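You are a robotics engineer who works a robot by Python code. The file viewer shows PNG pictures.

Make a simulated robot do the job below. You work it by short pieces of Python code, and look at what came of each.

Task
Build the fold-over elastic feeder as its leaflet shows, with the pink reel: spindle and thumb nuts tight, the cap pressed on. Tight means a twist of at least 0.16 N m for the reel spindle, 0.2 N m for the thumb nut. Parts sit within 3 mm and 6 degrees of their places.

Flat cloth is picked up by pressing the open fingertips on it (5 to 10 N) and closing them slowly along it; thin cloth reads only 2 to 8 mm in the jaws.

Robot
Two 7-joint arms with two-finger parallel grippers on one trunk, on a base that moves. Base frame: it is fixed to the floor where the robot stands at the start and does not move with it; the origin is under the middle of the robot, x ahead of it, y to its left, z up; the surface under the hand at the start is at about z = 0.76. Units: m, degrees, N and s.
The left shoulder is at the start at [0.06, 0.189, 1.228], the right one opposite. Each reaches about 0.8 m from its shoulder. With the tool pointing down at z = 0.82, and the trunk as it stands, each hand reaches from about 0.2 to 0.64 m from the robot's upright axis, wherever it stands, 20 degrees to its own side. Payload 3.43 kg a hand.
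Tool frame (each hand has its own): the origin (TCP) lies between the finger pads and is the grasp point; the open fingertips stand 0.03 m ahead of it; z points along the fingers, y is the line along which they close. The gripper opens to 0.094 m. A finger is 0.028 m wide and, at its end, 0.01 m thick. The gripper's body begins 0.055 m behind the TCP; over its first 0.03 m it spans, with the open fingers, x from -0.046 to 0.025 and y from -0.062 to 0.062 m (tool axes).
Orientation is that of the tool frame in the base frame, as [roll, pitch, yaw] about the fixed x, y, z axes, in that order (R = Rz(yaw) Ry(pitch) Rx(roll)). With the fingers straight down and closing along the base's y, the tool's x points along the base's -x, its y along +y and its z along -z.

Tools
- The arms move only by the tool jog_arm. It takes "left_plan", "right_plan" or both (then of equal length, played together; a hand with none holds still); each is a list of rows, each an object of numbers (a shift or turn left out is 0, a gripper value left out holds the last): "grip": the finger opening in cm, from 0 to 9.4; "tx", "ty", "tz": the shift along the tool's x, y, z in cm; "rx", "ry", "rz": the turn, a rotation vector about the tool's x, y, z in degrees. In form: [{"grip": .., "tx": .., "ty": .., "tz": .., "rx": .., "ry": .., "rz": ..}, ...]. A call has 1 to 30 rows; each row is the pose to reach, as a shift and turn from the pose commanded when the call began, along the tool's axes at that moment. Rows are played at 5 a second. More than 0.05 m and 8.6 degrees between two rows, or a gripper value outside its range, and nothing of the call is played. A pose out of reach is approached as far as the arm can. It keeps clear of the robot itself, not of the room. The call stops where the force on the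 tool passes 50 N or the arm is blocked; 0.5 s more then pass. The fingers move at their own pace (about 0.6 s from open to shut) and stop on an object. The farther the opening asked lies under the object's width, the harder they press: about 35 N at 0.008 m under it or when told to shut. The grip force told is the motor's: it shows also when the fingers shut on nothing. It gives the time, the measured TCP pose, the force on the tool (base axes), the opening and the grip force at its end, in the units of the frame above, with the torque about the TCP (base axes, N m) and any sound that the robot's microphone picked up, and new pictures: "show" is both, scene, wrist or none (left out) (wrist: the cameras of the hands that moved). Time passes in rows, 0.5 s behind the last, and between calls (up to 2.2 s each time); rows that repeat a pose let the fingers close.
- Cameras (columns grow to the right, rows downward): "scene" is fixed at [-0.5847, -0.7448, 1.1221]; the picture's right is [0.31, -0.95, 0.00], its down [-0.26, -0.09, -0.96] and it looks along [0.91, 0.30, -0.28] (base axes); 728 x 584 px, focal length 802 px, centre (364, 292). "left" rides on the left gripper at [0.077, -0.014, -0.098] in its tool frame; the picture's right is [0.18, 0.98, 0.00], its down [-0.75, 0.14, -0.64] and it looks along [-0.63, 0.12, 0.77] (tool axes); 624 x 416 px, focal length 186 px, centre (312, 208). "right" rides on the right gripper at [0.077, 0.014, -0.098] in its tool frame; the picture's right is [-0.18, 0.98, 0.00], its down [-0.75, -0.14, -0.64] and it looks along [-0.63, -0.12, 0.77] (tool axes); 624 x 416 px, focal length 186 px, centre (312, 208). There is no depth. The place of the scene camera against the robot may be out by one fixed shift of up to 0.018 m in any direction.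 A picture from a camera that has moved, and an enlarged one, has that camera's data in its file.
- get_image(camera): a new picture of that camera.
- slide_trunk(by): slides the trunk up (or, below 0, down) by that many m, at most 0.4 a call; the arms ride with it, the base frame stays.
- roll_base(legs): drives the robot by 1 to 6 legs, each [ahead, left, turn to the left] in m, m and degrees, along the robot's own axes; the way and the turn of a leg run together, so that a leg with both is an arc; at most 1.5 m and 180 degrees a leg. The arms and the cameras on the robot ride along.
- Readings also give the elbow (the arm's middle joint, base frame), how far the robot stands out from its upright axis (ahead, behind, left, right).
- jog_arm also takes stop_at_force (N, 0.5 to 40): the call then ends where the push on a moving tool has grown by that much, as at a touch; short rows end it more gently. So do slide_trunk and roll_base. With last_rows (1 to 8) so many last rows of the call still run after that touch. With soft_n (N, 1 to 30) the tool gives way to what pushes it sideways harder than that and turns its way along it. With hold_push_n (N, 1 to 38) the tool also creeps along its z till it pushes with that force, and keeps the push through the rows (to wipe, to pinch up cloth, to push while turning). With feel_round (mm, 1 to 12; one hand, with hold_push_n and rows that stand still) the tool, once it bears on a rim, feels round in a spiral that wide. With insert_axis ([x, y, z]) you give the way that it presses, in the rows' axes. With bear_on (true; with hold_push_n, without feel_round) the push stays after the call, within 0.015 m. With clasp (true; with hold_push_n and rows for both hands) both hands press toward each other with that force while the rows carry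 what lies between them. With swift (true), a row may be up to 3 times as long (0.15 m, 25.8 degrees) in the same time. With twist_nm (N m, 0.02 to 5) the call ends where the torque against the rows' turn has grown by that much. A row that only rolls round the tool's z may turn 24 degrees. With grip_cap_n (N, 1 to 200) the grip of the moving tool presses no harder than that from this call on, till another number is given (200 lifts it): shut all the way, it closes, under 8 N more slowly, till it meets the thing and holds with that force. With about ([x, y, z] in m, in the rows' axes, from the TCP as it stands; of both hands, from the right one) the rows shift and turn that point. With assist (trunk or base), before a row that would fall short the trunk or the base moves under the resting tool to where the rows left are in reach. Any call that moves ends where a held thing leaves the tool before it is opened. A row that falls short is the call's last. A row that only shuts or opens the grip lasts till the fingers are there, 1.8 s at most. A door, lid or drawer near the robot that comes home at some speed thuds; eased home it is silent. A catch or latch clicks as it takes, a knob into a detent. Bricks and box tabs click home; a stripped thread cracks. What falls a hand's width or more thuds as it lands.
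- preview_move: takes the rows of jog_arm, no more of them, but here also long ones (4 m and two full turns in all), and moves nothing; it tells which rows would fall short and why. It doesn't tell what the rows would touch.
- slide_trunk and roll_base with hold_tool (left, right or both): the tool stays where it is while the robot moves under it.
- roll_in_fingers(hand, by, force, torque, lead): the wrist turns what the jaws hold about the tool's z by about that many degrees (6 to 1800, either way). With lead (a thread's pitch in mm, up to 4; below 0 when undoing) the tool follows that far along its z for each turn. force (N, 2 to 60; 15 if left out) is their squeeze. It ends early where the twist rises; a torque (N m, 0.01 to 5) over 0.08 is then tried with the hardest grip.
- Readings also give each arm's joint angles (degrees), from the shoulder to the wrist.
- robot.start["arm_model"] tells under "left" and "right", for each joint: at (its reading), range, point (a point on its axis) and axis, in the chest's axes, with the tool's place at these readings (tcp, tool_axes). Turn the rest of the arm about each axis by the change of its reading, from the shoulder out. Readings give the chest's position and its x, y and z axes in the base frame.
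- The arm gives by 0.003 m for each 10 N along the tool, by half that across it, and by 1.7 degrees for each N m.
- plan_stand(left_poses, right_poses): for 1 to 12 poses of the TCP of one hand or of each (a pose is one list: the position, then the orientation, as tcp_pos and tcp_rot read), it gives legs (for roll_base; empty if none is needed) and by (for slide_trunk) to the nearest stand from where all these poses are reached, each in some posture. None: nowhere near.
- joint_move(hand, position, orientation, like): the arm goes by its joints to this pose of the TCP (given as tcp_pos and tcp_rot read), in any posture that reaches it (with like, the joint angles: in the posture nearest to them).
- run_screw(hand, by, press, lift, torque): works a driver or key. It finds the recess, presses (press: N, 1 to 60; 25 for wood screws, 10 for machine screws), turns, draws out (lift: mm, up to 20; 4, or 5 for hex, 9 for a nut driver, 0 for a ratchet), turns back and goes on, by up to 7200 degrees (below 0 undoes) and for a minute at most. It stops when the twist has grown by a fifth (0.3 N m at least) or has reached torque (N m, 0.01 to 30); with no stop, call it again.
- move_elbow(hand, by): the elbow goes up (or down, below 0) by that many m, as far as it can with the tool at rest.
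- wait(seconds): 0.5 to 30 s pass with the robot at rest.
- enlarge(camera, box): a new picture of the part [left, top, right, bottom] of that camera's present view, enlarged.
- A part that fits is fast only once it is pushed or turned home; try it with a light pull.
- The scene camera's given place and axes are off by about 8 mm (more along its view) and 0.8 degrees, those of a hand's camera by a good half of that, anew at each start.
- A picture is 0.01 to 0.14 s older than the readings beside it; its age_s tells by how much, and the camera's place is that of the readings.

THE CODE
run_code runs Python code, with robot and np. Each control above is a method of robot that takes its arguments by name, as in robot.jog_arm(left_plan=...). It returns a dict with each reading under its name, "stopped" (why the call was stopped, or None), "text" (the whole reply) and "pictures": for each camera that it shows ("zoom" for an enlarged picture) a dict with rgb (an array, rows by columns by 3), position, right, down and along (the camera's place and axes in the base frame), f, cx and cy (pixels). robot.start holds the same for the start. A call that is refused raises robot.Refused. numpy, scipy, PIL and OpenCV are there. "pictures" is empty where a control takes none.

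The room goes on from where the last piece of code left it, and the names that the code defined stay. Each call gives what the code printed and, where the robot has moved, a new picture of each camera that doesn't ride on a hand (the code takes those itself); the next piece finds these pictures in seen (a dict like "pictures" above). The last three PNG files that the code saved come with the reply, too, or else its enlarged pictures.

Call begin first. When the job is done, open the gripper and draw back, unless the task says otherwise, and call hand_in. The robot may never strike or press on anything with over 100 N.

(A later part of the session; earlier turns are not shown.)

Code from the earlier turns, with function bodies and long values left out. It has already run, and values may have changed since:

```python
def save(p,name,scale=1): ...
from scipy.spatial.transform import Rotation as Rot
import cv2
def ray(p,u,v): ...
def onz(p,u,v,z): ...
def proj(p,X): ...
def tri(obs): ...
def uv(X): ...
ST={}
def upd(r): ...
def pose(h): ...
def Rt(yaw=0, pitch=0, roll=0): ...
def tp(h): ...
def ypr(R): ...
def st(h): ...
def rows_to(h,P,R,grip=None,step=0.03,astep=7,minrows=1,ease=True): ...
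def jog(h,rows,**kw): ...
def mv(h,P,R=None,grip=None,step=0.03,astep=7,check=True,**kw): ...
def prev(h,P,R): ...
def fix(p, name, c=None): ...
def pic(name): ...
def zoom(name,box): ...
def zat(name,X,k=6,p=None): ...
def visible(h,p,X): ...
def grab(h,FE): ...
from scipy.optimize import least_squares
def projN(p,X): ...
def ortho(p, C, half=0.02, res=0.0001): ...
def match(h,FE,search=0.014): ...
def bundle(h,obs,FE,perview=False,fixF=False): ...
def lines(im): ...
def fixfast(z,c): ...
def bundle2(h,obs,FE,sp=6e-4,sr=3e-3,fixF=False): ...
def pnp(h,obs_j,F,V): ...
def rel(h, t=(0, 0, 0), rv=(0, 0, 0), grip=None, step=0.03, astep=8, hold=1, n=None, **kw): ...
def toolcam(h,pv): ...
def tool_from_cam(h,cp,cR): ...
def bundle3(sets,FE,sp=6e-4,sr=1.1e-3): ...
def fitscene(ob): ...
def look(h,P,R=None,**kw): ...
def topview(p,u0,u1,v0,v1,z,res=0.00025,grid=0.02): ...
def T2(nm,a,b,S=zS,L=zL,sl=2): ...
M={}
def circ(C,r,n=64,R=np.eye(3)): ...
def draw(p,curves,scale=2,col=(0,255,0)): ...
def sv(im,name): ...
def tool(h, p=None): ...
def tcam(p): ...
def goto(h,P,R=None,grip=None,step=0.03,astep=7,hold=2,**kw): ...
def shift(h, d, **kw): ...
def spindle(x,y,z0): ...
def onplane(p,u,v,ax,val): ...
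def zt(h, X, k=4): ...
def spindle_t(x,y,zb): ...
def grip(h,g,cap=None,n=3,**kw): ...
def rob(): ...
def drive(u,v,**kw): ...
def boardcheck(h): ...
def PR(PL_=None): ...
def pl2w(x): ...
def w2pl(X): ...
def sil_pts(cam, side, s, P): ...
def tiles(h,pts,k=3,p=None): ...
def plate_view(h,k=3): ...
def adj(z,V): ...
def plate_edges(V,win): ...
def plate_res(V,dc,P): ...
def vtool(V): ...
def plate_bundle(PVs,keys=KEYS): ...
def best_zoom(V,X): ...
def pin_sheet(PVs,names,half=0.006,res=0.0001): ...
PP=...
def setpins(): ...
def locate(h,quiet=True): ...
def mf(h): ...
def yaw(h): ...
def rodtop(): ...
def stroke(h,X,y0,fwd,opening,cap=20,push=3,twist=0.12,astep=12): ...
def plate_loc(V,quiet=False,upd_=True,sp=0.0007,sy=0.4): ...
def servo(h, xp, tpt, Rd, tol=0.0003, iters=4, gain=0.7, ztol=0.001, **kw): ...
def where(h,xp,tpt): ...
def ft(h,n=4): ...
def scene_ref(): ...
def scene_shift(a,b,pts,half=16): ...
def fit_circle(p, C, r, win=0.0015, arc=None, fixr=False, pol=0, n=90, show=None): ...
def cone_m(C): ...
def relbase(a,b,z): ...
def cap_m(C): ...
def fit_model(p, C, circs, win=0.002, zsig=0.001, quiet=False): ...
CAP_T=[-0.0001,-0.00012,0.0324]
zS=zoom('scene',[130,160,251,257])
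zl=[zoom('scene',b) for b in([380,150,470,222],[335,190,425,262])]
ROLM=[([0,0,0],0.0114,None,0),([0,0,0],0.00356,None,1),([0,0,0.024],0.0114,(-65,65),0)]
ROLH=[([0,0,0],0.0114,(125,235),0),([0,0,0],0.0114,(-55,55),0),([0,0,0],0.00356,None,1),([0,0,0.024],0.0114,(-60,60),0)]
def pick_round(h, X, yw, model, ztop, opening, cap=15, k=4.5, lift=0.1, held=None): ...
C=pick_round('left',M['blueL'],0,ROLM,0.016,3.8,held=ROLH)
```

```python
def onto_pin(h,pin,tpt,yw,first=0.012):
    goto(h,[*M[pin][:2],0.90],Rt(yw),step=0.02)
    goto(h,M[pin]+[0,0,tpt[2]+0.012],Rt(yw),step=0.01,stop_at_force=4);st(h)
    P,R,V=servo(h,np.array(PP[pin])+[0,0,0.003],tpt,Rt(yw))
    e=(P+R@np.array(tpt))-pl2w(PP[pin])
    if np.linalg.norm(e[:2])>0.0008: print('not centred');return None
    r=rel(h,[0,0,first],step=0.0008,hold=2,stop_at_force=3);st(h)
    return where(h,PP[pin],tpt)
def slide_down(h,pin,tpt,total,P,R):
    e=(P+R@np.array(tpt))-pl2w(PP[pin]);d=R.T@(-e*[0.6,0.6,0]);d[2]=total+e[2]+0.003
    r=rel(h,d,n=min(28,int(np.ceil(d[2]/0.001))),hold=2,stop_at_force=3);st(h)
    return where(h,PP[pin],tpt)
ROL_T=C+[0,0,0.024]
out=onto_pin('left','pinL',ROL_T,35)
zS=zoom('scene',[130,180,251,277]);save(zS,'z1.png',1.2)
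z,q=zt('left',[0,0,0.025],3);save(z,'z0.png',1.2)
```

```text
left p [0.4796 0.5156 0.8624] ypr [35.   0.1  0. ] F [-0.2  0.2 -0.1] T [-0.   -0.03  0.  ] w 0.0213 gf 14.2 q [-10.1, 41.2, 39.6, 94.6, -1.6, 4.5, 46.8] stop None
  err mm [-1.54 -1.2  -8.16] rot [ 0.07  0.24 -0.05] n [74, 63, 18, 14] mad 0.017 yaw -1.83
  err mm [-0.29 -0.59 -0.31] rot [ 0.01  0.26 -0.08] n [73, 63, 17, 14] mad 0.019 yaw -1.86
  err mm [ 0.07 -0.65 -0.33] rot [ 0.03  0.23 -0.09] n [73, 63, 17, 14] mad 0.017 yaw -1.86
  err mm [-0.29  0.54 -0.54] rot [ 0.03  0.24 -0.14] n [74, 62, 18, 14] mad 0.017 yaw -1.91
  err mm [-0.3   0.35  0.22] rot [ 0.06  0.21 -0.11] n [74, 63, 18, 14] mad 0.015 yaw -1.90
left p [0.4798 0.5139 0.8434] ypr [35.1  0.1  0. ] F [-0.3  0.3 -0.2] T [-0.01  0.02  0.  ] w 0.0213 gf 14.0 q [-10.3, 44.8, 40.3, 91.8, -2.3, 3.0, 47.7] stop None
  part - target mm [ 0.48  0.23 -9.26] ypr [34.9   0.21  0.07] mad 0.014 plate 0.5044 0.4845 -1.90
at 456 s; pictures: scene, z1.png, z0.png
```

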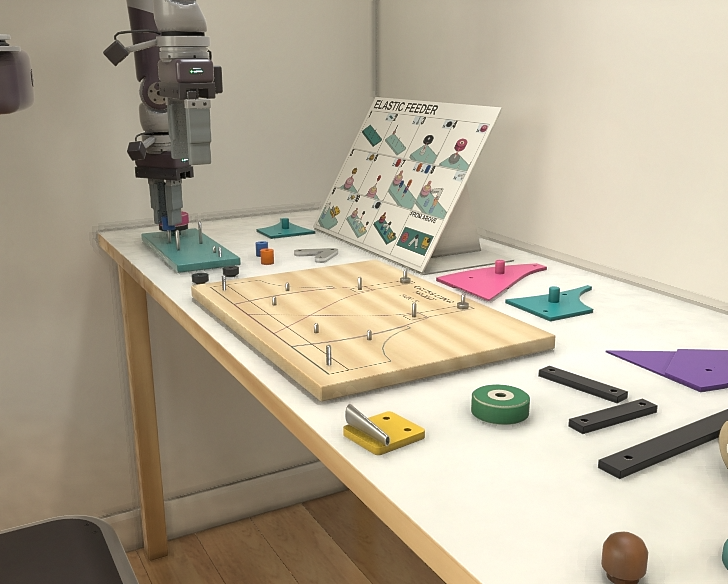

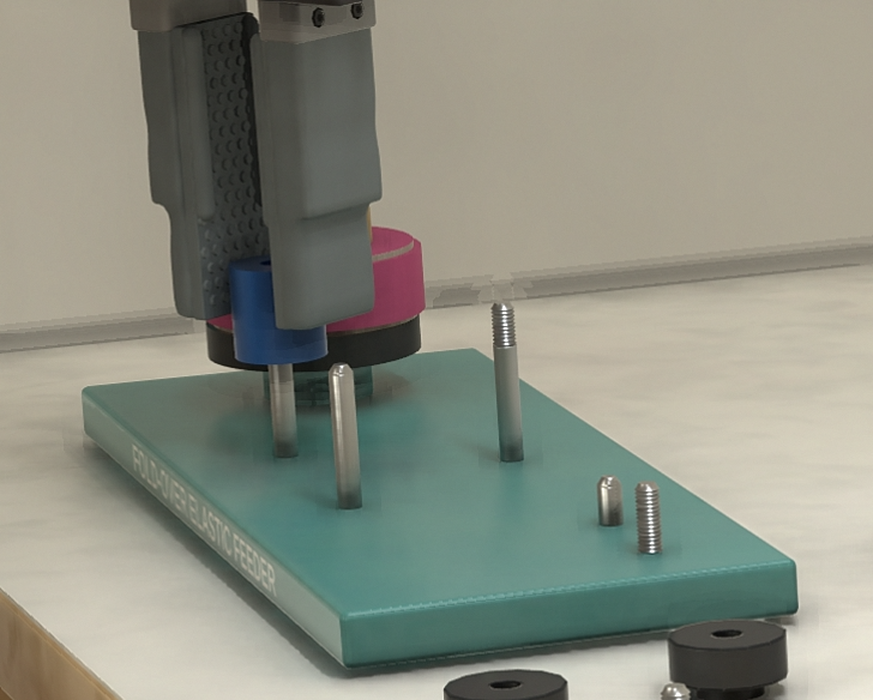

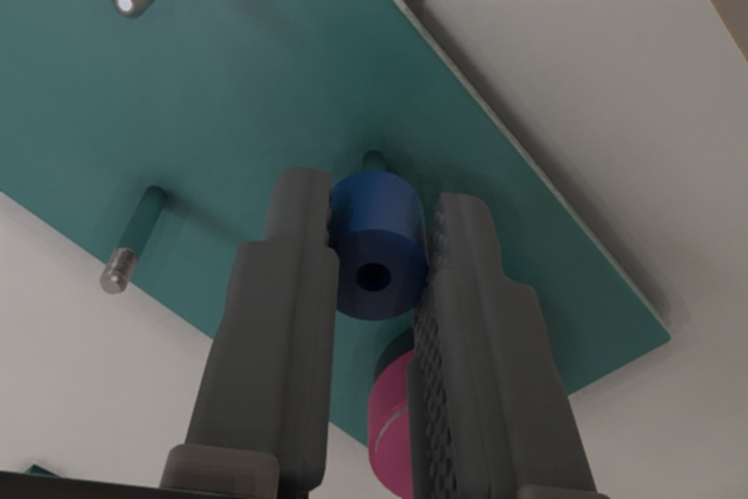

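```python
P,R,V=slide_down('left','pinL',ROL_T,0.0355,out[0],out[1])
zS=zoom('scene',[130,180,251,277]);save(zS,'z1.png',1.2)
```

```text
>> stopped in row 28 (left hand): the force on the tool changed by as much as was asked; the commanded pose now lies on the row's line, as far along as the tool got
left p [0.479  0.5138 0.8167] ypr [35.1  0.1  0. ] F [ 1.   0.1 -0.6] T [ 0.02 -0.01  0.02] w 0.0213 gf 14.5 q [-10.4, 49.3, 41.4, 87.4, -3.9, 1.7, 49.5] stop stopped in row 28 (left hand): the force on the tool changed by as much as was asked; the commanded pose now lies on the row's line, as far along as the tool got
  part - target mm [  0.29  -0.14 -35.54] ypr [34.9   0.2   0.06] mad 0.015 plate 0.5041 0.4852 -1.90
at 462 s; pictures: scene, z1.png
```

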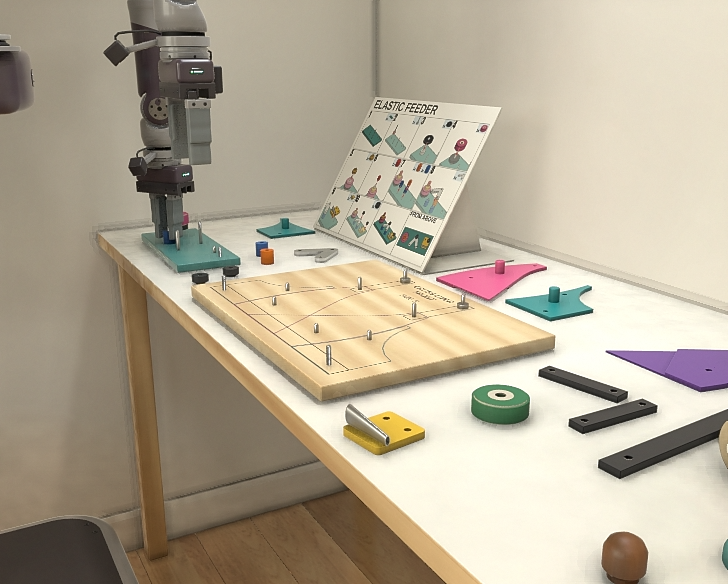

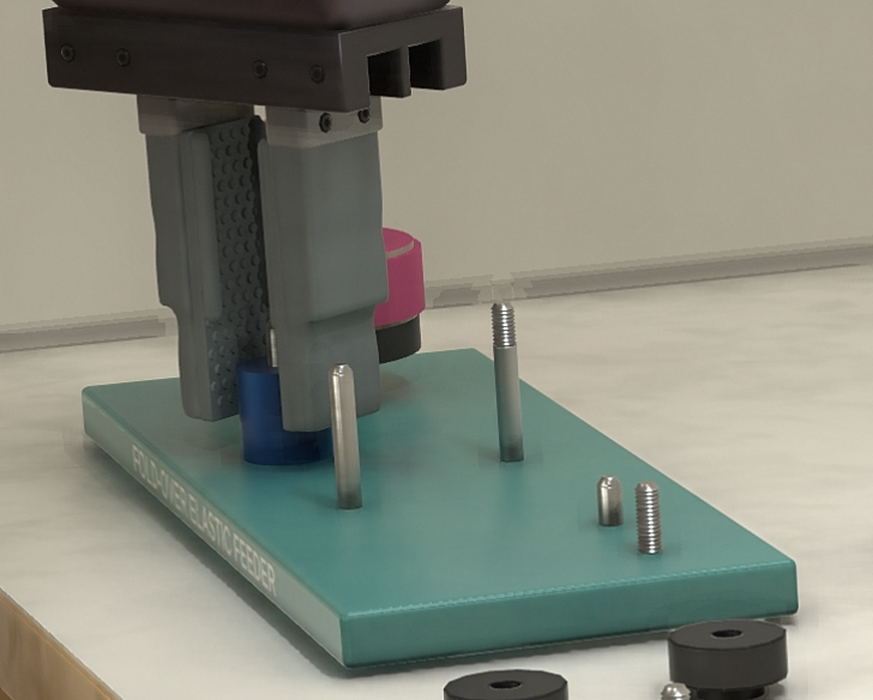

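```python
jog('left',[dict(grip=3.2)]*3)
rel('left',[0,0,-0.085],step=0.015);st('left')
C=pick_round('left',M['blueR'],0,ROLM,0.016,3.6,held=ROLH)
if C is not None and 0.019<ST['left_gripper_width']<0.024:
    ROL_T=C+[0,0,0.024]
    out=onto_pin('left','pinR',ROL_T,0)
zS=zoom('scene',[130,180,251,277]);save(zS,'z1.png',1.2)
```

```text
left p [0.4773 0.5112 0.901 ] ypr [35.1  0.1  0.1] F [-0.1  0.1  0.6] T [-0.01 -0.04  0.01] w 0.0324 gf 0.0 q [-10.8, 33.9, 39.0, 99.2, -1.0, 7.8, 46.8] stop None
left p [0.6159 0.3988 0.8284] ypr [-0.2 -0.1 -0.1] F [ 0.6 -0.3  0. ] T [-0.01 -0.01  0.01] w 0.0367 gf 0.1 q [-20.6, 70.7, 19.6, 56.5, 0.2, 33.1, 20.4] stop None
  model [-0.5  -0.09 43.85] inl 0.98
  model [ 0.67 -0.24 15.88] inl 0.99
  model [ 0.05  0.18 16.  ] inl 0.99
left p [0.6155 0.3992 0.8012] ypr [-0.1 -0.3  0.1] F [0.  0.3 0.3] T [-0.01 -0.01  0.02] w 0.0223 gf 13.3 q [-20.7, 76.7, 18.1, 51.9, 0.0, 33.5, 20.6] stop None
left p [0.6155 0.3994 0.9   ] ypr [-0.2 -0.5  0.1] F [-0.1  0.9 -0.5] T [ 0.01 -0.04  0.02] w 0.0223 gf 12.6 q [-20.7, 58.5, 20.5, 64.5, 0.0, 36.7, 20.6] stop None
  model [-0.22 -0.08 16.23] inl 0.92
left p [0.477  0.4498 0.8623] ypr [-0.2  0.4 -0.1] F [-0.8  0.9 -0.9] T [-0.02 -0.01  0.01] w 0.0223 gf 13.0 q [-20.8, 41.9, 39.8, 91.0, 0.4, 6.8, 20.4] stop None
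  err mm [-0.48 -0.26 -7.11] rot [-0.17  0.46 -0.27] n [90, 49, 40, 15] mad 0.026 yaw -1.85
  err mm [-0.46 -0.3  -0.68] rot [ 0.1  -0.02 -0.15] n [90, 49, 40, 15] mad 0.029 yaw -1.74
  err mm [-0.38 -0.32 -0.88] rot [ 0.09 -0.02 -0.15] n [90, 49, 40, 14] mad 0.026 yaw -1.73
  err mm [-0.32 -0.33 -0.07] rot [ 0.09 -0.02 -0.32] n [90, 49, 40, 15] mad 0.032 yaw -1.90
  err mm [ 0.01  0.18 -0.39] rot [ 0.09 -0.03 -0.34] n [90, 49, 40, 15] mad 0.025 yaw -1.91
left p [0.4766 0.4506 0.8423] ypr [-0.2 -0.1  0.2] F [0.2 0.1 0.3] T [-0.01  0.   -0.01] w 0.0223 gf 13.7 q [-21.0, 45.7, 39.8, 88.1, -0.2, 6.4, 21.1] stop None
  part - target mm [ 0.14 -0.29 -9.2 ] ypr [-0.23 -0.03  0.1 ] mad 0.031 plate 0.5045 0.4846 -1.82
at 487 s; pictures: scene, z0.png, z1.png
```

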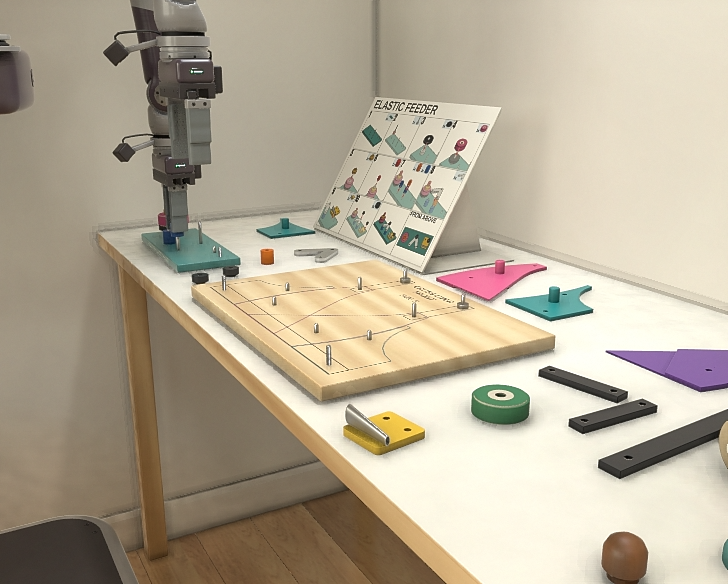

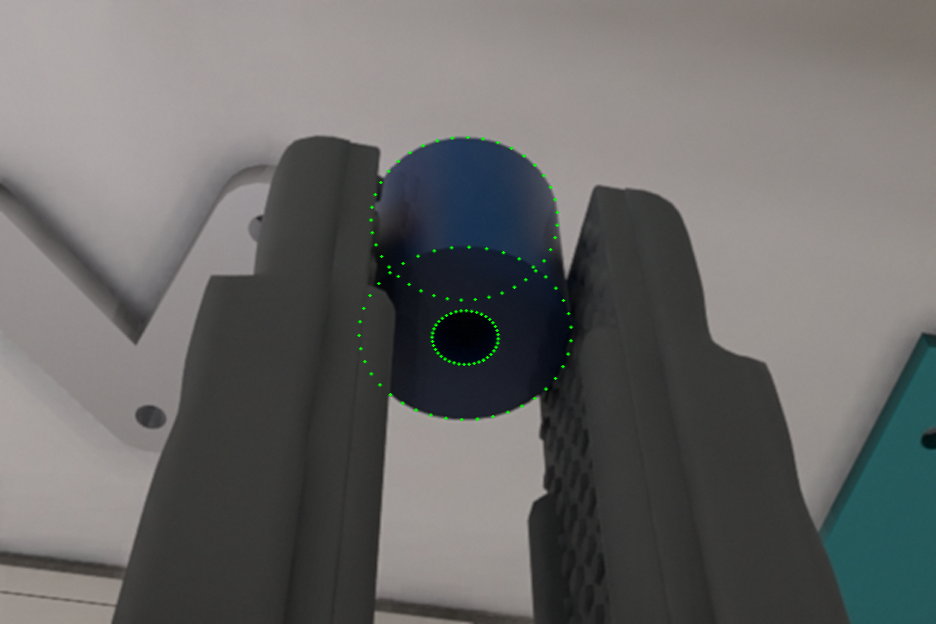

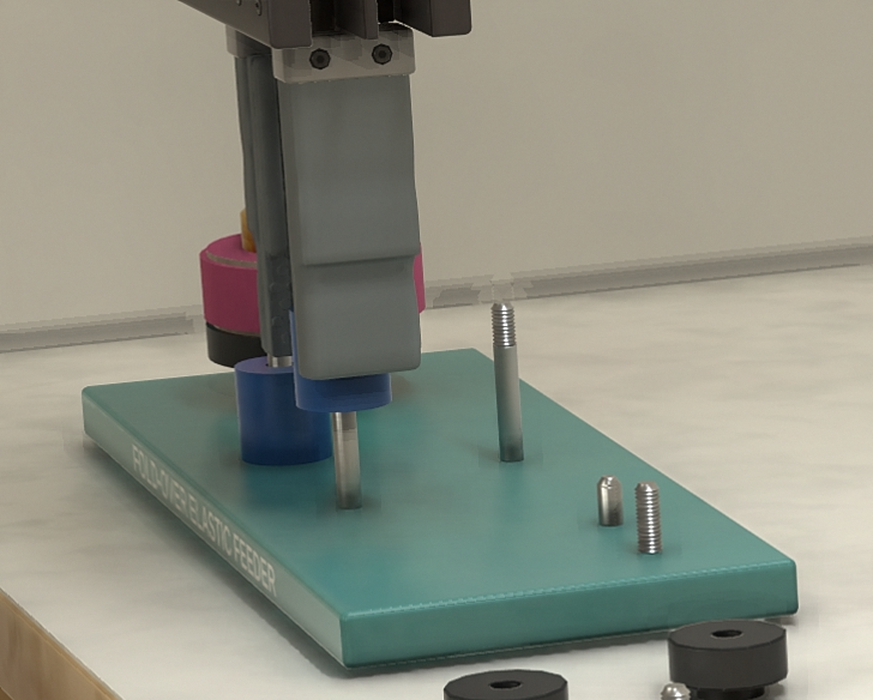

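```python
P,R,V=slide_down('left','pinR',ROL_T,0.0355,out[0],out[1])
dz=(P+R@ROL_T-pl2w(PP['pinR']))[2]
if dz<-0.0347:
    jog('left',[dict(grip=3.2)]*3)
    rel('left',[0,0,-0.085],step=0.015);st('left')
    C=pick_round('left',M['orange'],0,ROLM,0.016,3.6,held=ROLH)
    if C is not None and 0.019<ST['left_gripper_width']<0.024:
        ROL_T=C+[0,0,0.024]
        out=onto_pin('left','pinB',ROL_T,0,first=0.017)
zS=zoom('scene',[130,180,251,277]);save(zS,'z1.png',1.2)
```

```text
>> stopped in row 28 (left hand): the force on the tool changed by as much as was asked; the commanded pose now lies on the row's line, as far along as the tool got
left p [0.476  0.4513 0.8162] ypr [-0.2 -0.1  0.2] F [-0.5  0.5 -0.2] T [ 0.01 -0.04  0.02] w 0.0223 gf 13.4 q [-21.0, 50.6, 40.1, 84.5, -0.3, 4.8, 21.2] stop stopped in row 28 (left hand): the force on the tool changed by as much as was asked; the commanded pose now lies on the row's line, as far along as the tool got
  part - target mm [ -0.59  -0.13 -35.81] ypr [-0.25 -0.1   0.17] mad 0.044 plate 0.5044 0.4852 -1.93
left p [0.4762 0.4488 0.8998] ypr [ 0.3 -0.   0.1] F [ 0.1 -0.1  0.6] T [0.01 0.01 0.  ] w 0.0323 gf 0.0 q [-21.0, 35.4, 38.5, 95.2, -0.2, 10.8, 21.6] stop None
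left p [0.6027 0.3423 0.8296] ypr [-0.3  0.3 -0. ] F [ 0.1 -0.3 -0.3] T [-0.02 -0.02 -0.02] w 0.0362 gf 0.1 q [-27.5, 72.7, 18.5, 52.8, -0.2, 35.6, 27.7] stop None
  model [ 0.29 -0.83 44.72] inl 0.97
  model [ 0.56  0.16 15.55] inl 0.97
left p [0.603  0.3413 0.7994] ypr [0.2 0.1 0.2] F [-0.1  0.1  0.5] T [ 0.04  0.02 -0.02] w 0.0211 gf 13.8 q [-27.6, 79.2, 16.7, 47.8, -0.3, 36.2, 28.2] stop None
left p [0.6016 0.3404 0.9002] ypr [ 0.2 -0.   0.2] F [-0.4 -0.7  0.1] T [-0.03  0.   -0.04] w 0.0211 gf 13.3 q [-27.6, 60.6, 19.7, 60.8, -0.3, 38.8, 28.2] stop None
  model [ 0.13 -0.09 15.63] inl 0.89
left p [0.5278 0.4793 0.867 ] ypr [ 0.2  0.3 -0. ] F [ 0.3  0.6 -0.6] T [-0.01  0.    0.02] w 0.0211 gf 14.1 q [-14.1, 45.2, 36.2, 84.0, -0.2, 14.3, 14.6] stop None
  err mm [ 0.66  1.14 -7.56] rot [0.01 0.33 0.13] n [88, 64, 40, 12] mad 0.013 yaw -1.81
  err mm [ 0.59  1.05 -1.83] rot [-0.42  0.06 -0.42] n [89, 64, 40, 12] mad 0.014 yaw -1.85
  err mm [ 0.93  0.02 -0.03] rot [0.11 0.11 0.14] n [87, 62, 40, 12] mad 0.011 yaw -1.89
  err mm [-0.09  0.32 -0.01] rot [0.11 0.06 0.18] n [85, 62, 39, 12] mad 0.013 yaw -1.83
  err mm [-0.13  0.31 -0.06] rot [0.11 0.06 0.17] n [85, 62, 39, 12] mad 0.014 yaw -1.83
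left p [0.5285 0.4797 0.8432] ypr [ 0.2 -0.   0.1] F [ 0.   0.  -0.4] T [-0.01  0.03  0.01] w 0.0211 gf 13.9 q [-13.9, 49.8, 36.2, 80.7, -0.3, 13.3, 14.6] stop None
  part - target mm [ -0.1   -0.14 -14.08] ypr [0.16 0.08 0.1 ] mad 0.011 plate 0.5045 0.4848 -1.84
at 520 s; pictures: scene, z0.png, z1.png
```

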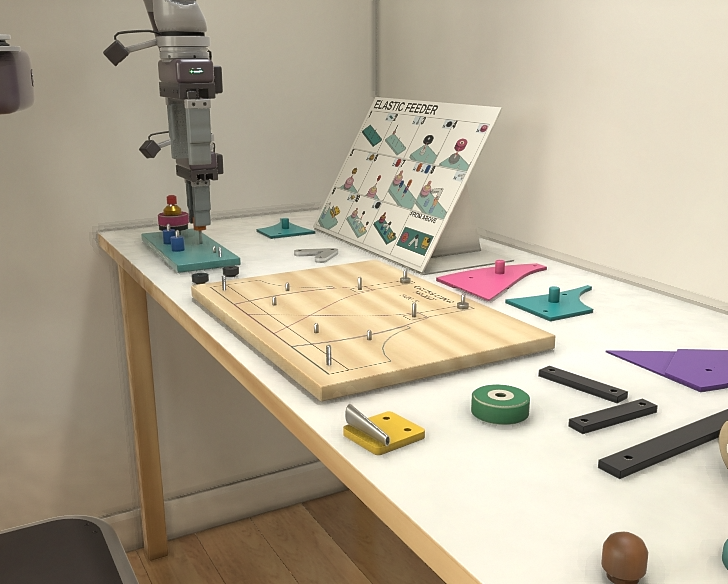

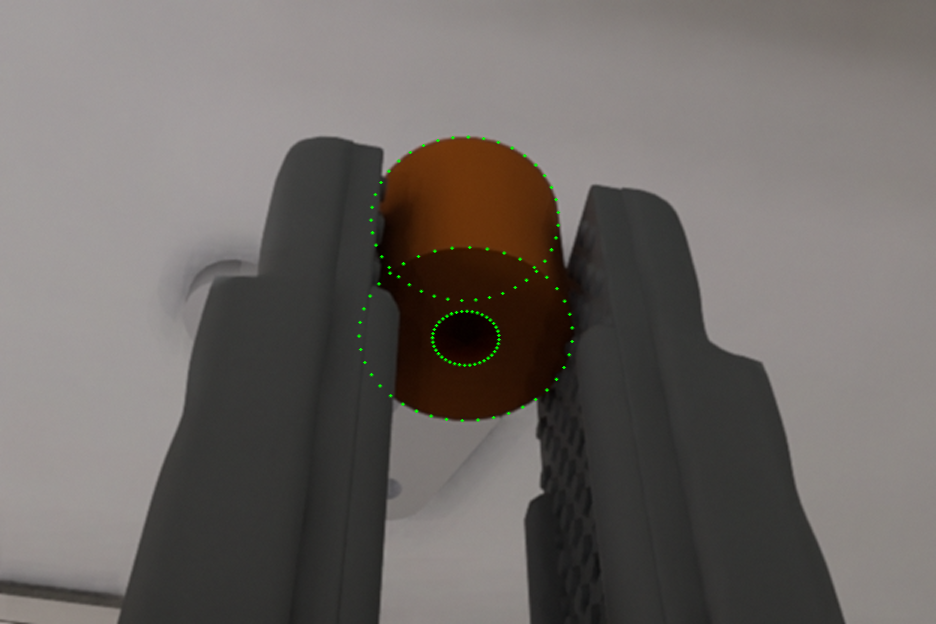

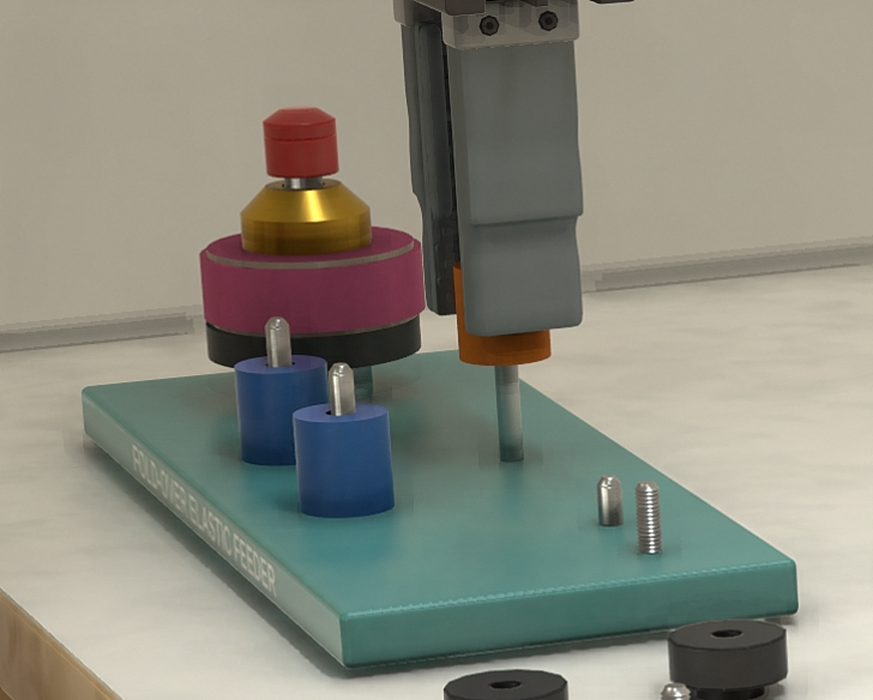

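```python
P,R,V=slide_down('left','pinB',ROL_T,0.041,out[0],out[1])
dz=(P+R@ROL_T-pl2w(PP['pinB']))[2]
if dz<-0.040:
    jog('left',[dict(grip=3.2)]*3)
    rel('left',[0,0,-0.12],step=0.015);st('left')
    goto('left',relbase(0.36,0.19,1.03),Rt(0))
    goto('left',relbase(0.255,0.25,1.07),Rt(0));st('left')
    drive(0.15,0.385)
    goto('right',[0.68,0.325,0.93],Rt(20),grip=3.4);st('right')
    goto('right',[0.70,0.33,0.87],Rt(20),step=0.015,stop_at_force=5);st('right')
    pR=pic('right');save(pR,'r.png',1.5)
    zV=zat('right',[0.70,0.338,0.769],4,pR)
    sv(topview(zV,0.655,0.755,0.285,0.395,0.769,res=0.0001,grid=0.01),'t.png')
zS=zoom('scene',[130,180,251,277]);save(zS,'z1.png',1.2)
```

```text
>> stopped in row 8 (left hand): the force on the tool changed by as much as was asked; the commanded pose now lies on the row's line, as far along as the tool got
left p [0.5288 0.4799 0.8368] ypr [ 0.2 -0.2  0.2] F [-0.1  0.1 -0.5] T [0.02 0.01 0.03] w 0.0211 gf 13.2 q [-13.8, 51.1, 36.0, 79.6, -0.2, 13.4, 14.4] stop stopped in row 8 (left hand): the force on the tool changed by as much as was asked; the commanded pose now lies on the row's line, as far along as the tool got
  part - target mm [  0.67   0.27 -20.26] ypr [ 0.19 -0.08  0.12] mad 0.012 plate 0.5047 0.4852 -1.79
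at 522 s; pictures: scene, z1.png
```

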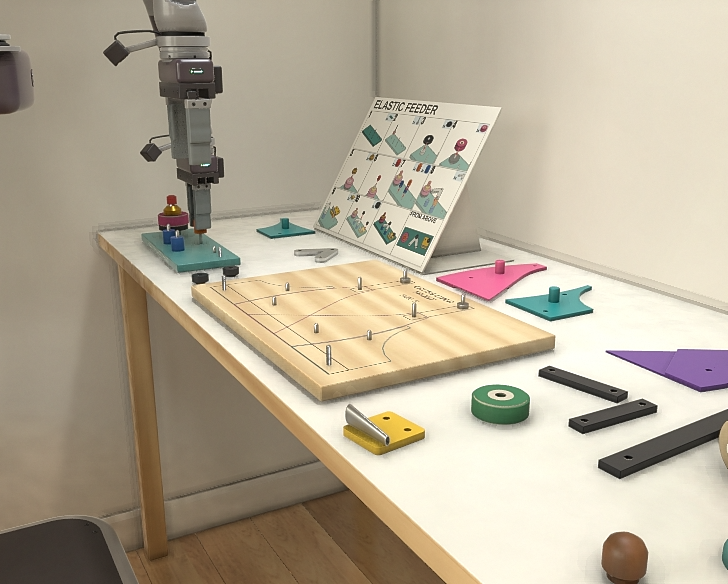

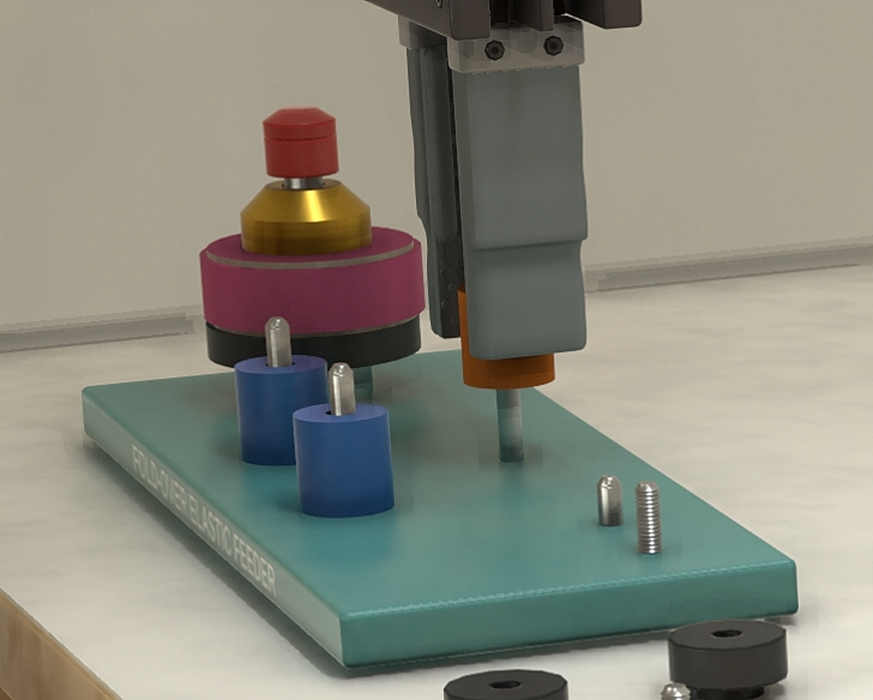

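```python
rel('left',R.T@np.array([-0.0005,-0.0002,0]),n=2,hold=2)
P,R,V=where('left',PP['pinB'],ROL_T)
P,R,V=slide_down('left','pinB',ROL_T,0.041,P,R)
dz=(P+R@ROL_T-pl2w(PP['pinB']))[2]
zS=zoom('scene',[130,180,251,277]);save(zS,'z1.png',1.2)
```

```text
part - target mm [  0.67   0.29 -20.17] ypr [ 0.18 -0.09  0.12] mad 0.012 plate 0.5048 0.4853 -1.79
  >> stopped in row 24 (left hand): the force on the tool changed by as much as was asked; the commanded pose now lies on the row's line, as far along as the tool got
left p [0.5283 0.4803 0.8162] ypr [ 0.2 -0.2  0.2] F [ 1.3 -0.2 -0.4] T [-0.01 -0.01  0.03] w 0.0211 gf 13.4 q [-13.9, 54.8, 36.1, 77.0, -0.4, 12.1, 14.6] stop stopped in row 24 (left hand): the force on the tool changed by as much as was asked; the commanded pose now lies on the row's line, as far along as the tool got
  part - target mm [ -0.67  -0.01 -41.06] ypr [ 0.14 -0.09  0.14] mad 0.012 plate 0.5038 0.4856 -1.84
at 528 s; pictures: scene, z1.png
```

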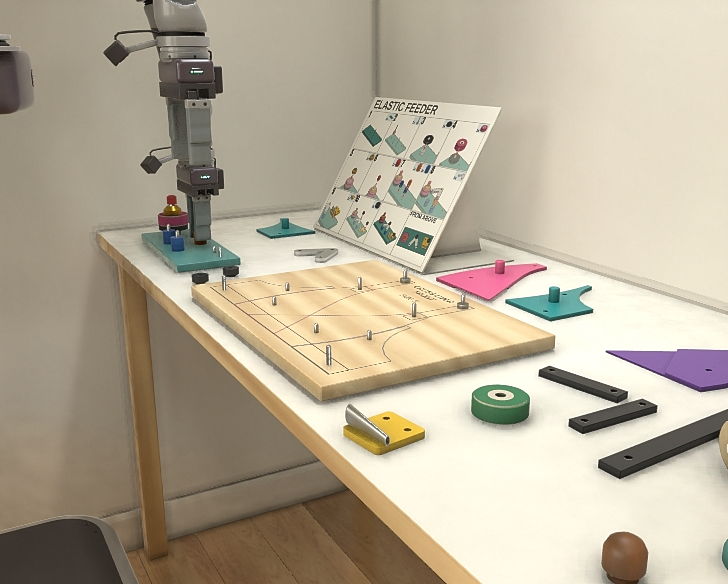

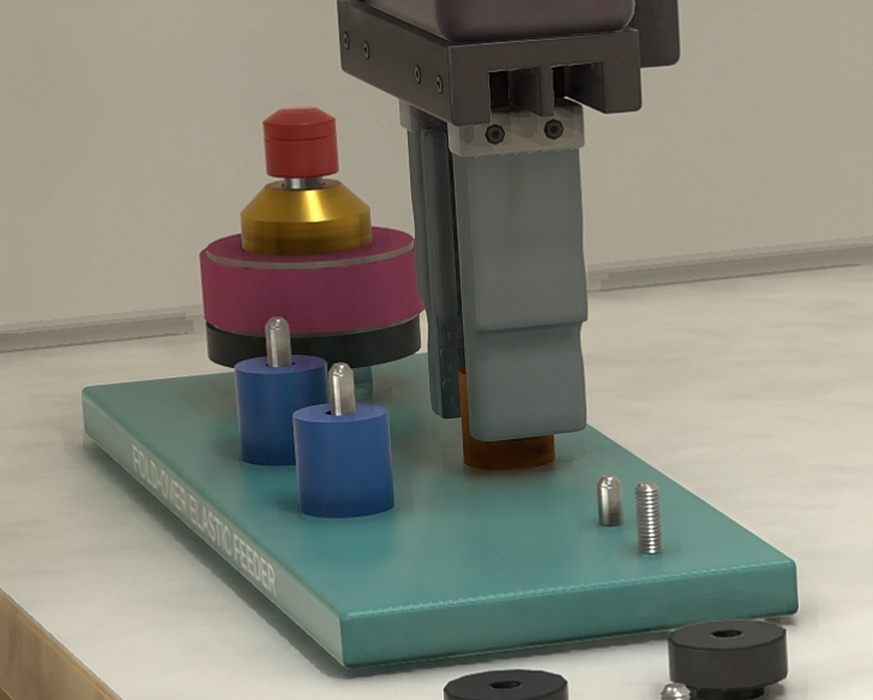

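```python
jog('left',[dict(grip=3.2)]*3)
rel('left',[0,0,-0.12],step=0.015);st('left')
goto('left',relbase(0.36,0.19,1.03),Rt(0))
goto('left',relbase(0.255,0.25,1.07),Rt(0));st('left')
drive(0.15,0.385)
goto('right',[0.68,0.325,0.93],Rt(20),grip=3.4);st('right')
goto('right',[0.70,0.33,0.87],Rt(20),step=0.015,stop_at_force=5);st('right')
pR=pic('right');save(pR,'r.png',1.5)
zV=zat('right',[0.70,0.338,0.769],4,pR)
sv(topview(zV,0.655,0.755,0.285,0.395,0.769,res=0.0001,grid=0.01),'t.png')
zS=zoom('scene',[130,180,251,277]);save(zS,'z1.png',1.2)
```

```text
left p [0.53   0.4801 0.9349] ypr [ 0.2 -0.2  0.2] F [ 0.1  0.3 -0.2] T [-0.03  0.    0.02] w 0.0325 gf 0.0 q [-14.0, 34.7, 34.0, 90.2, -0.2, 21.2, 14.5] stop None
left p [0.3523 0.6371 1.0703] ypr [-0.   0.1 -0.1] F [ 0.4 -0.4  0.2] T [-0.05  0.05  0.01] w 0.0325 gf 0.0 q [18.9, -10.0, 34.5, 133.9, 0.5, 21.6, -19.1] stop None
robot (array([0.1509, 0.3888]), -0.30000000000000426) None [0.369, 0.254, 0.302, 0.282]
right p [0.6811 0.3258 0.9319] ypr [19.9 -0.   0.1] F [ 0.2 -0.8 -0.1] T [0. 0. 0.] w 0.0336 gf 0.0 q [-15.6, 52.3, 24.6, 64.0, 0.4, 39.0, -4.8] stop None
right p [0.701  0.3291 0.8689] ypr [20.   0.2 -0.1] F [ 0.2 -0.1  1. ] T [0.01 0.02 0.03] w 0.0336 gf 0.1 q [-15.5, 66.4, 21.3, 53.0, -0.2, 39.2, -4.5] stop None
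at 543 s; pictures: scene, r.png, t.png, z1.png
```

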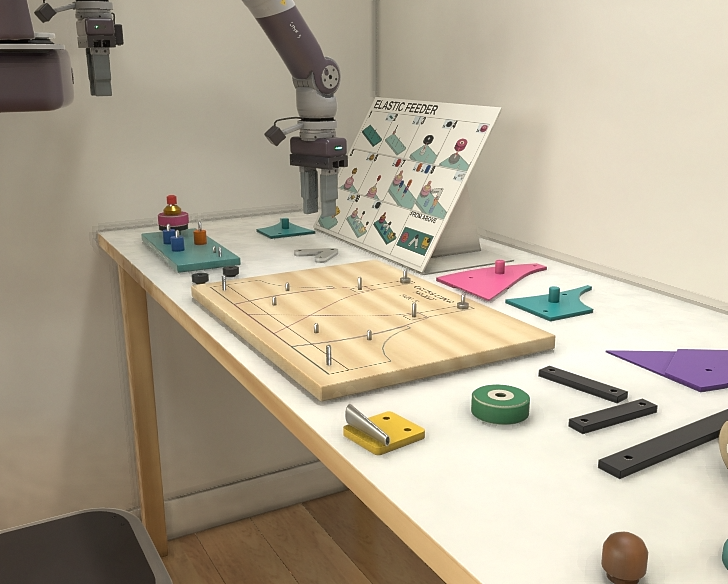

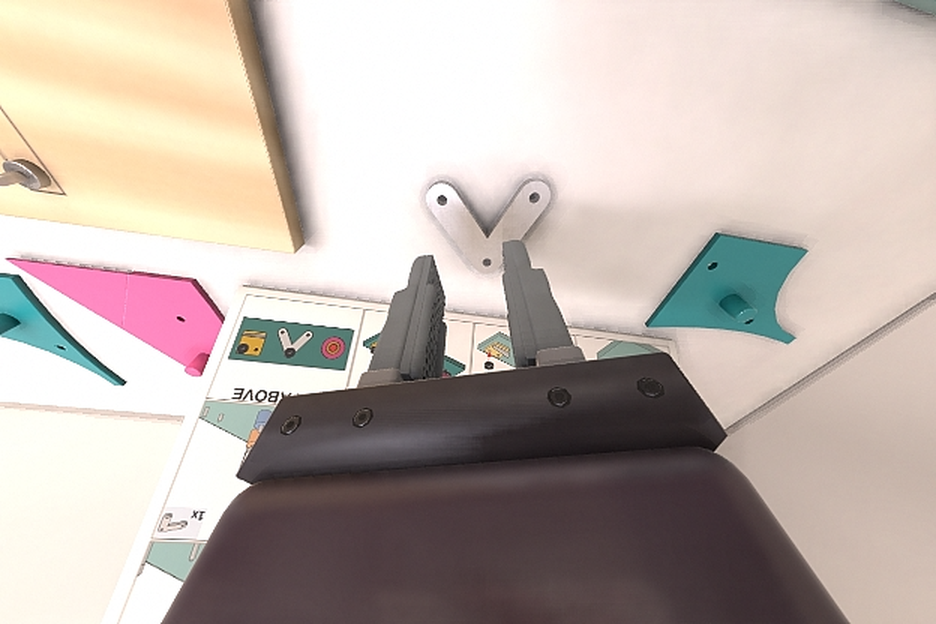

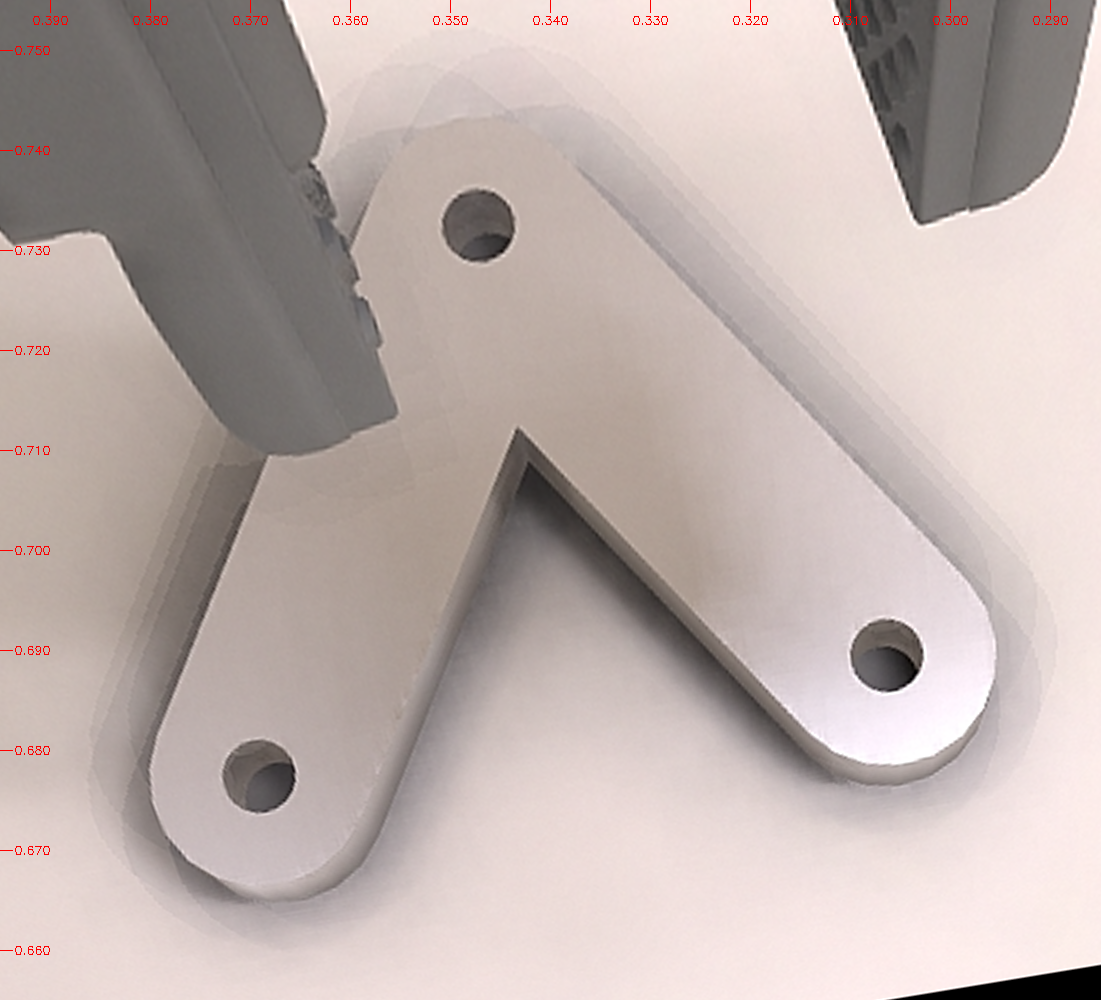

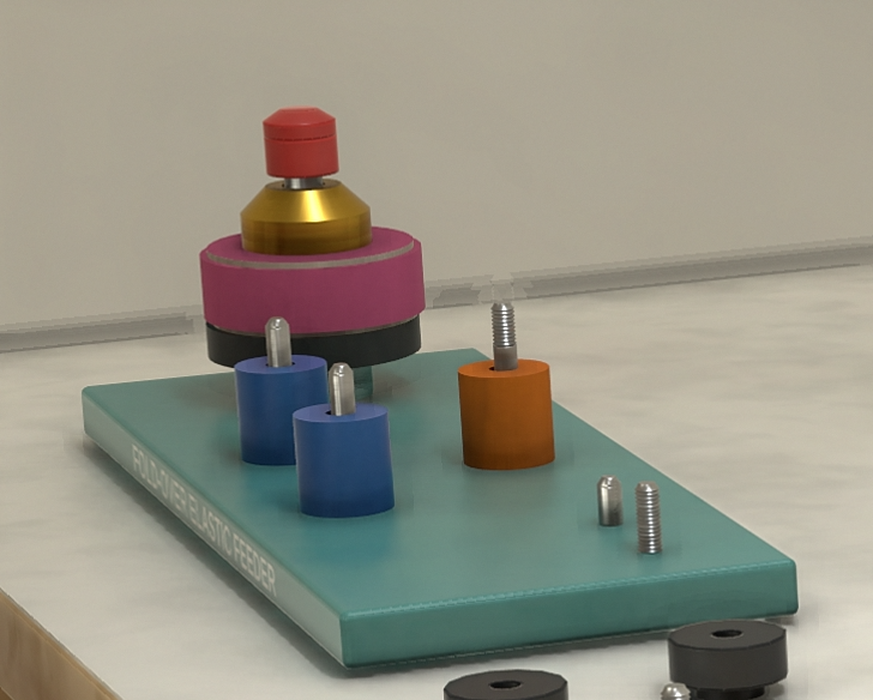

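```python
hs=[fit_circle(zV,g,0.00365,win=0.001,pol=1)[0] for g in([0.7324,0.3471,0.769],[0.6895,0.3064,0.769],[0.6774,0.3691,0.769])]
dR=(hs[1]-hs[0])/np.linalg.norm(hs[1]-hs[0]);yV=np.degrees(np.arctan2(-dR[1],-dR[0]));G=hs[0]+0.043*dR;print(yV,G)
VH=np.array([[-0.043,0,0],[-0.043+0.05936,0,0],[-0.043+0.05936*np.cos(np.radians(65.24)),0.05936*np.sin(np.radians(65.24)),0]])
def fit_holes(h,H,r,C,ang=0,win=0.002,k=6,pol=1,sheet='z0.png'):
    # H: holes in the part's frame (tool-like axes); returns offset C and turn about tool z, with z from the scale
    C=np.array(C,float);Rz=Rot.from_euler('z',ang,degrees=True);rays=[];ims=[]
    for x in H:
        g=C+Rz.apply(x);z,q=zt(h,g,k);c,rr=fit_circle(q,g,r,win=win,pol=pol);rays.append(c-q['position']);o=q['position']
        im=draw(q,[circ(c,rr,24)],1);u,v=proj(q,c).astype(int);ims.append(np.pad(im,((120,120),(120,120),(0,0)))[v:v+240,u:u+240])
    rays=np.array(rays)
    def f(x):
        Y=x[:3]+Rot.from_euler('z',x[3]).apply(H);X=o+rays*((Y[:,2:]-o[2])/rays[:,2:]);return ((X-Y)[:,:2]*1000).ravel()
    s=least_squares(f,np.r_[C,np.radians(ang)],x_scale=1e-3);print('  part',(s.x[:3]*1000).round(2),'turn %.2f'%np.degrees(s.x[3]),'res',s.fun.round(2))
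    sv(np.hstack(ims),sheet);return s.x[:3],np.degrees(s.x[3])
goto('right',[G[0],G[1],0.85],Rt(yV),grip=3.0,step=0.01)
goto('right',[G[0],G[1],0.808],Rt(yV),step=0.008,stop_at_force=4);st('right')
P,R=tool('right');C,a=fit_holes('right',VH,0.00365,R.T@(G-P),win=0.0025)
z,q=zt('right',[0,0.01,0.035],2.6);save(z,'z1.png',1.5)
```

```text
circle [732.47 347.19 769.  ] r 3.61 inl 0.96
  circle [689.49 306.36 769.  ] r 3.63 inl 1.00
  circle [677.41 369.14 769.  ] r 3.63 inl 1.00
43.5292434074333 [0.7013 0.3176 0.769 ]
right p [0.7026 0.3188 0.8078] ypr [43.3  0.1  0.2] F [0.4 0.6 0. ] T [ 0.02 -0.02  0.02] w 0.0297 gf 0.0 q [-13.9, 78.3, 18.7, 44.8, 0.4, 38.1, -29.9] stop None
  circle [-43.14   1.48  38.91] r 3.63 inl 0.97
  circle [16.96  2.06 38.91] r 2.42 inl 0.54
  circle [-18.25  54.91  38.91] r 3.63 inl 0.96
  part [ 0.18  1.65 39.06] turn 0.50 res [-0.44  0.19  0.36  0.26  0.08 -0.45]
at 547 s; pictures: scene, z0.png, z1.png
```

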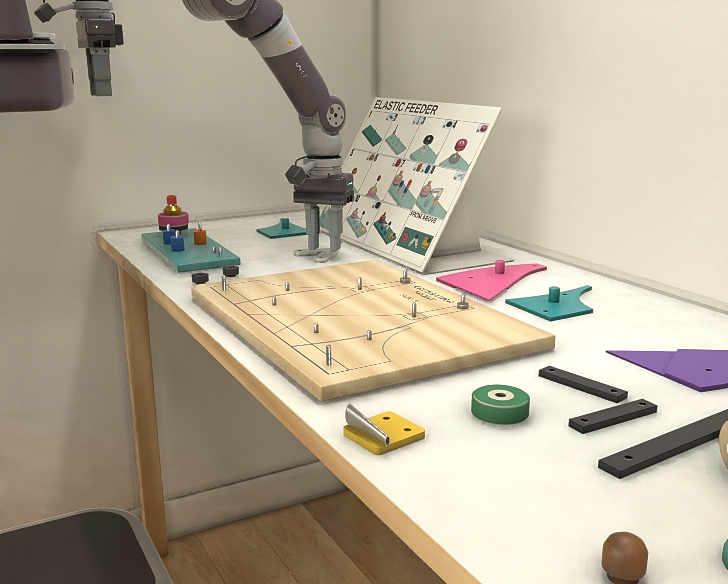

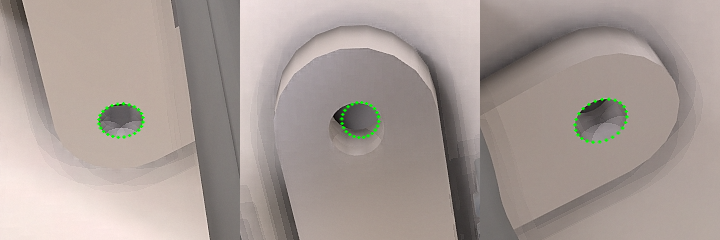

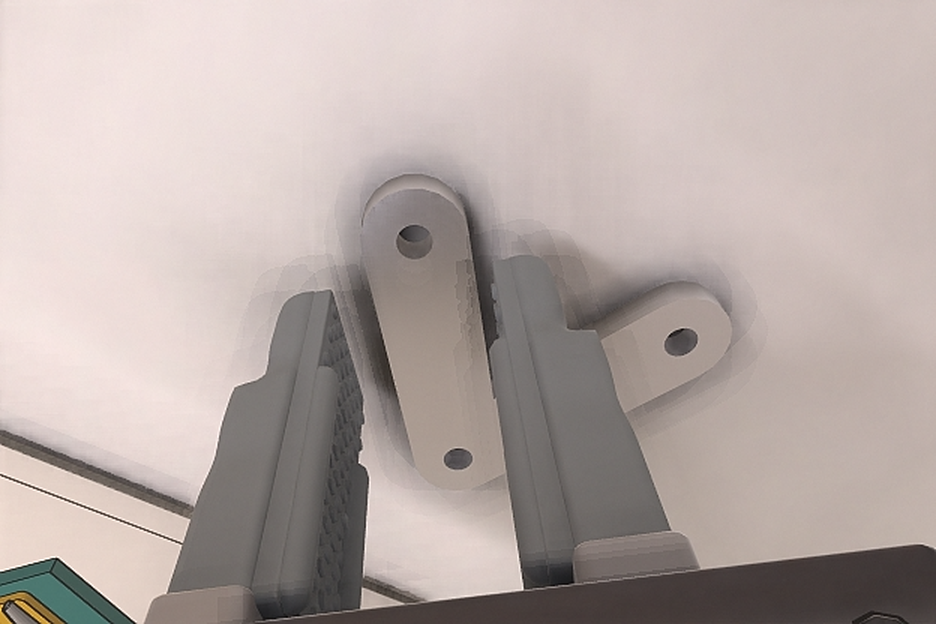

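```python
def hole_search(q,g,r,span=0.003):
    # brute-force circle of known radius: best mean radial gradient
    im=ortho(q,g,span+r+0.001,0.00005).astype(np.float32);im=cv2.GaussianBlur(im,(0,0),1.5)
    gx=cv2.Sobel(im,cv2.CV_32F,1,0).sum(2);gy=cv2.Sobel(im,cv2.CV_32F,0,1).sum(2)
    rr=r/0.00005;n=int(rr)+3;yy,xx=np.mgrid[-n:n+1,-n:n+1];d=np.hypot(xx,yy)+1e-6;w=np.exp(-(d-rr)**2/2).astype(np.float32)
    m=np.hypot(gx,gy)+1e-6;s=np.minimum(m,np.percentile(m,93))/m**2
    a=(gx*gx-gy*gy)*s;b=2*gx*gy*s
    res=cv2.matchTemplate(a.astype(np.float32),(w*(xx*xx-yy*yy)/d**2).astype(np.float32),cv2.TM_CCORR)+cv2.matchTemplate(b.astype(np.float32),(w*2*xx*yy/d**2).astype(np.float32),cv2.TM_CCORR)
    _,mx,_,(x,y)=cv2.minMaxLoc(res);c=(res.shape[0]-1)/2
    return np.array(g)+np.array([-(y-c),-(x-c),0])*0.00005
def fit_holes(h,H,r,C,ang=0,span=0.003,k=6,sheet='z0.png',fixz=False):
    C=np.array(C,float);Rz=Rot.from_euler('z',ang,degrees=True);rays=[];ims=[]
    for x in H:
        g=C+Rz.apply(x);z,q=zt(h,g,k);c=hole_search(q,g,r,span);c,rr=fit_circle(q,c,r,win=0.0004,fixr=True);rays.append(c-q['position']);o=q['position']
        im=draw(q,[circ(c,rr,16)],1);u,v=proj(q,c).astype(int);ims.append(np.pad(im,((120,120),(120,120),(0,0)))[v:v+240,u:u+240])
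    rays=np.array(rays)
    def f(x):
        Y=x[:3]+Rot.from_euler('z',x[3]).apply(H);X=o+rays*((Y[:,2:]-o[2])/rays[:,2:]);return np.r_[((X-Y)[:,:2]*1000).ravel(),(x[2]-C[2])*(1e5 if fixz else 30)]
    s=least_squares(f,np.r_[C,np.radians(ang)],x_scale=1e-3);print('  part',(s.x[:3]*1000).round(2),'turn %.2f'%np.degrees(s.x[3]),'res',s.fun.round(2))
    sv(np.hstack(ims),sheet);return s.x[:3],np.degrees(s.x[3])
C,a=fit_holes('right',VH,0.00363,[0,0.0012,0.039])
rel('right',[C[0]*0.7,C[1]*0.8,C[2]-0.0235],step=0.003,hold=2,stop_at_force=4);st('right')
C,a=fit_holes('right',VH,0.00363,[0,0,0.0235])
z,q=zt('right',[0,0.01,0.025],2.6);save(z,'z1.png',1.5)
```

```text
circle [-43.22   1.47  39.  ] r 3.63 inl 1.00
  circle [15.7   1.34 39.  ] r 3.63 inl 0.92
  circle [-18.32  54.94  39.  ] r 3.63 inl 0.99
  part [-1.09  1.28 40.01] turn -0.19 res [-0.01 -0.03 -0.02  0.03  0.03  0.01  0.03]
right p [0.7017 0.3177 0.7918] ypr [43.3  0.1  0.2] F [0.1 0.5 1. ] T [-0.02 -0.02  0.03] w 0.0297 gf 0.2 q [-14.0, 82.0, 17.4, 42.1, 0.4, 38.4, -29.8] stop None
  circle [-43.08   0.6   23.5 ] r 3.63 inl 1.00
  circle [16.03  0.46 23.5 ] r 3.63 inl 0.93
  circle [-18.08  54.2   23.5 ] r 3.63 inl 1.00
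  part [-0.59  0.43 24.05] turn -0.20 res [-0.02 -0.03 -0.01  0.04  0.04 -0.    0.02]
at 549 s; pictures: scene, z0.png, z1.png
```

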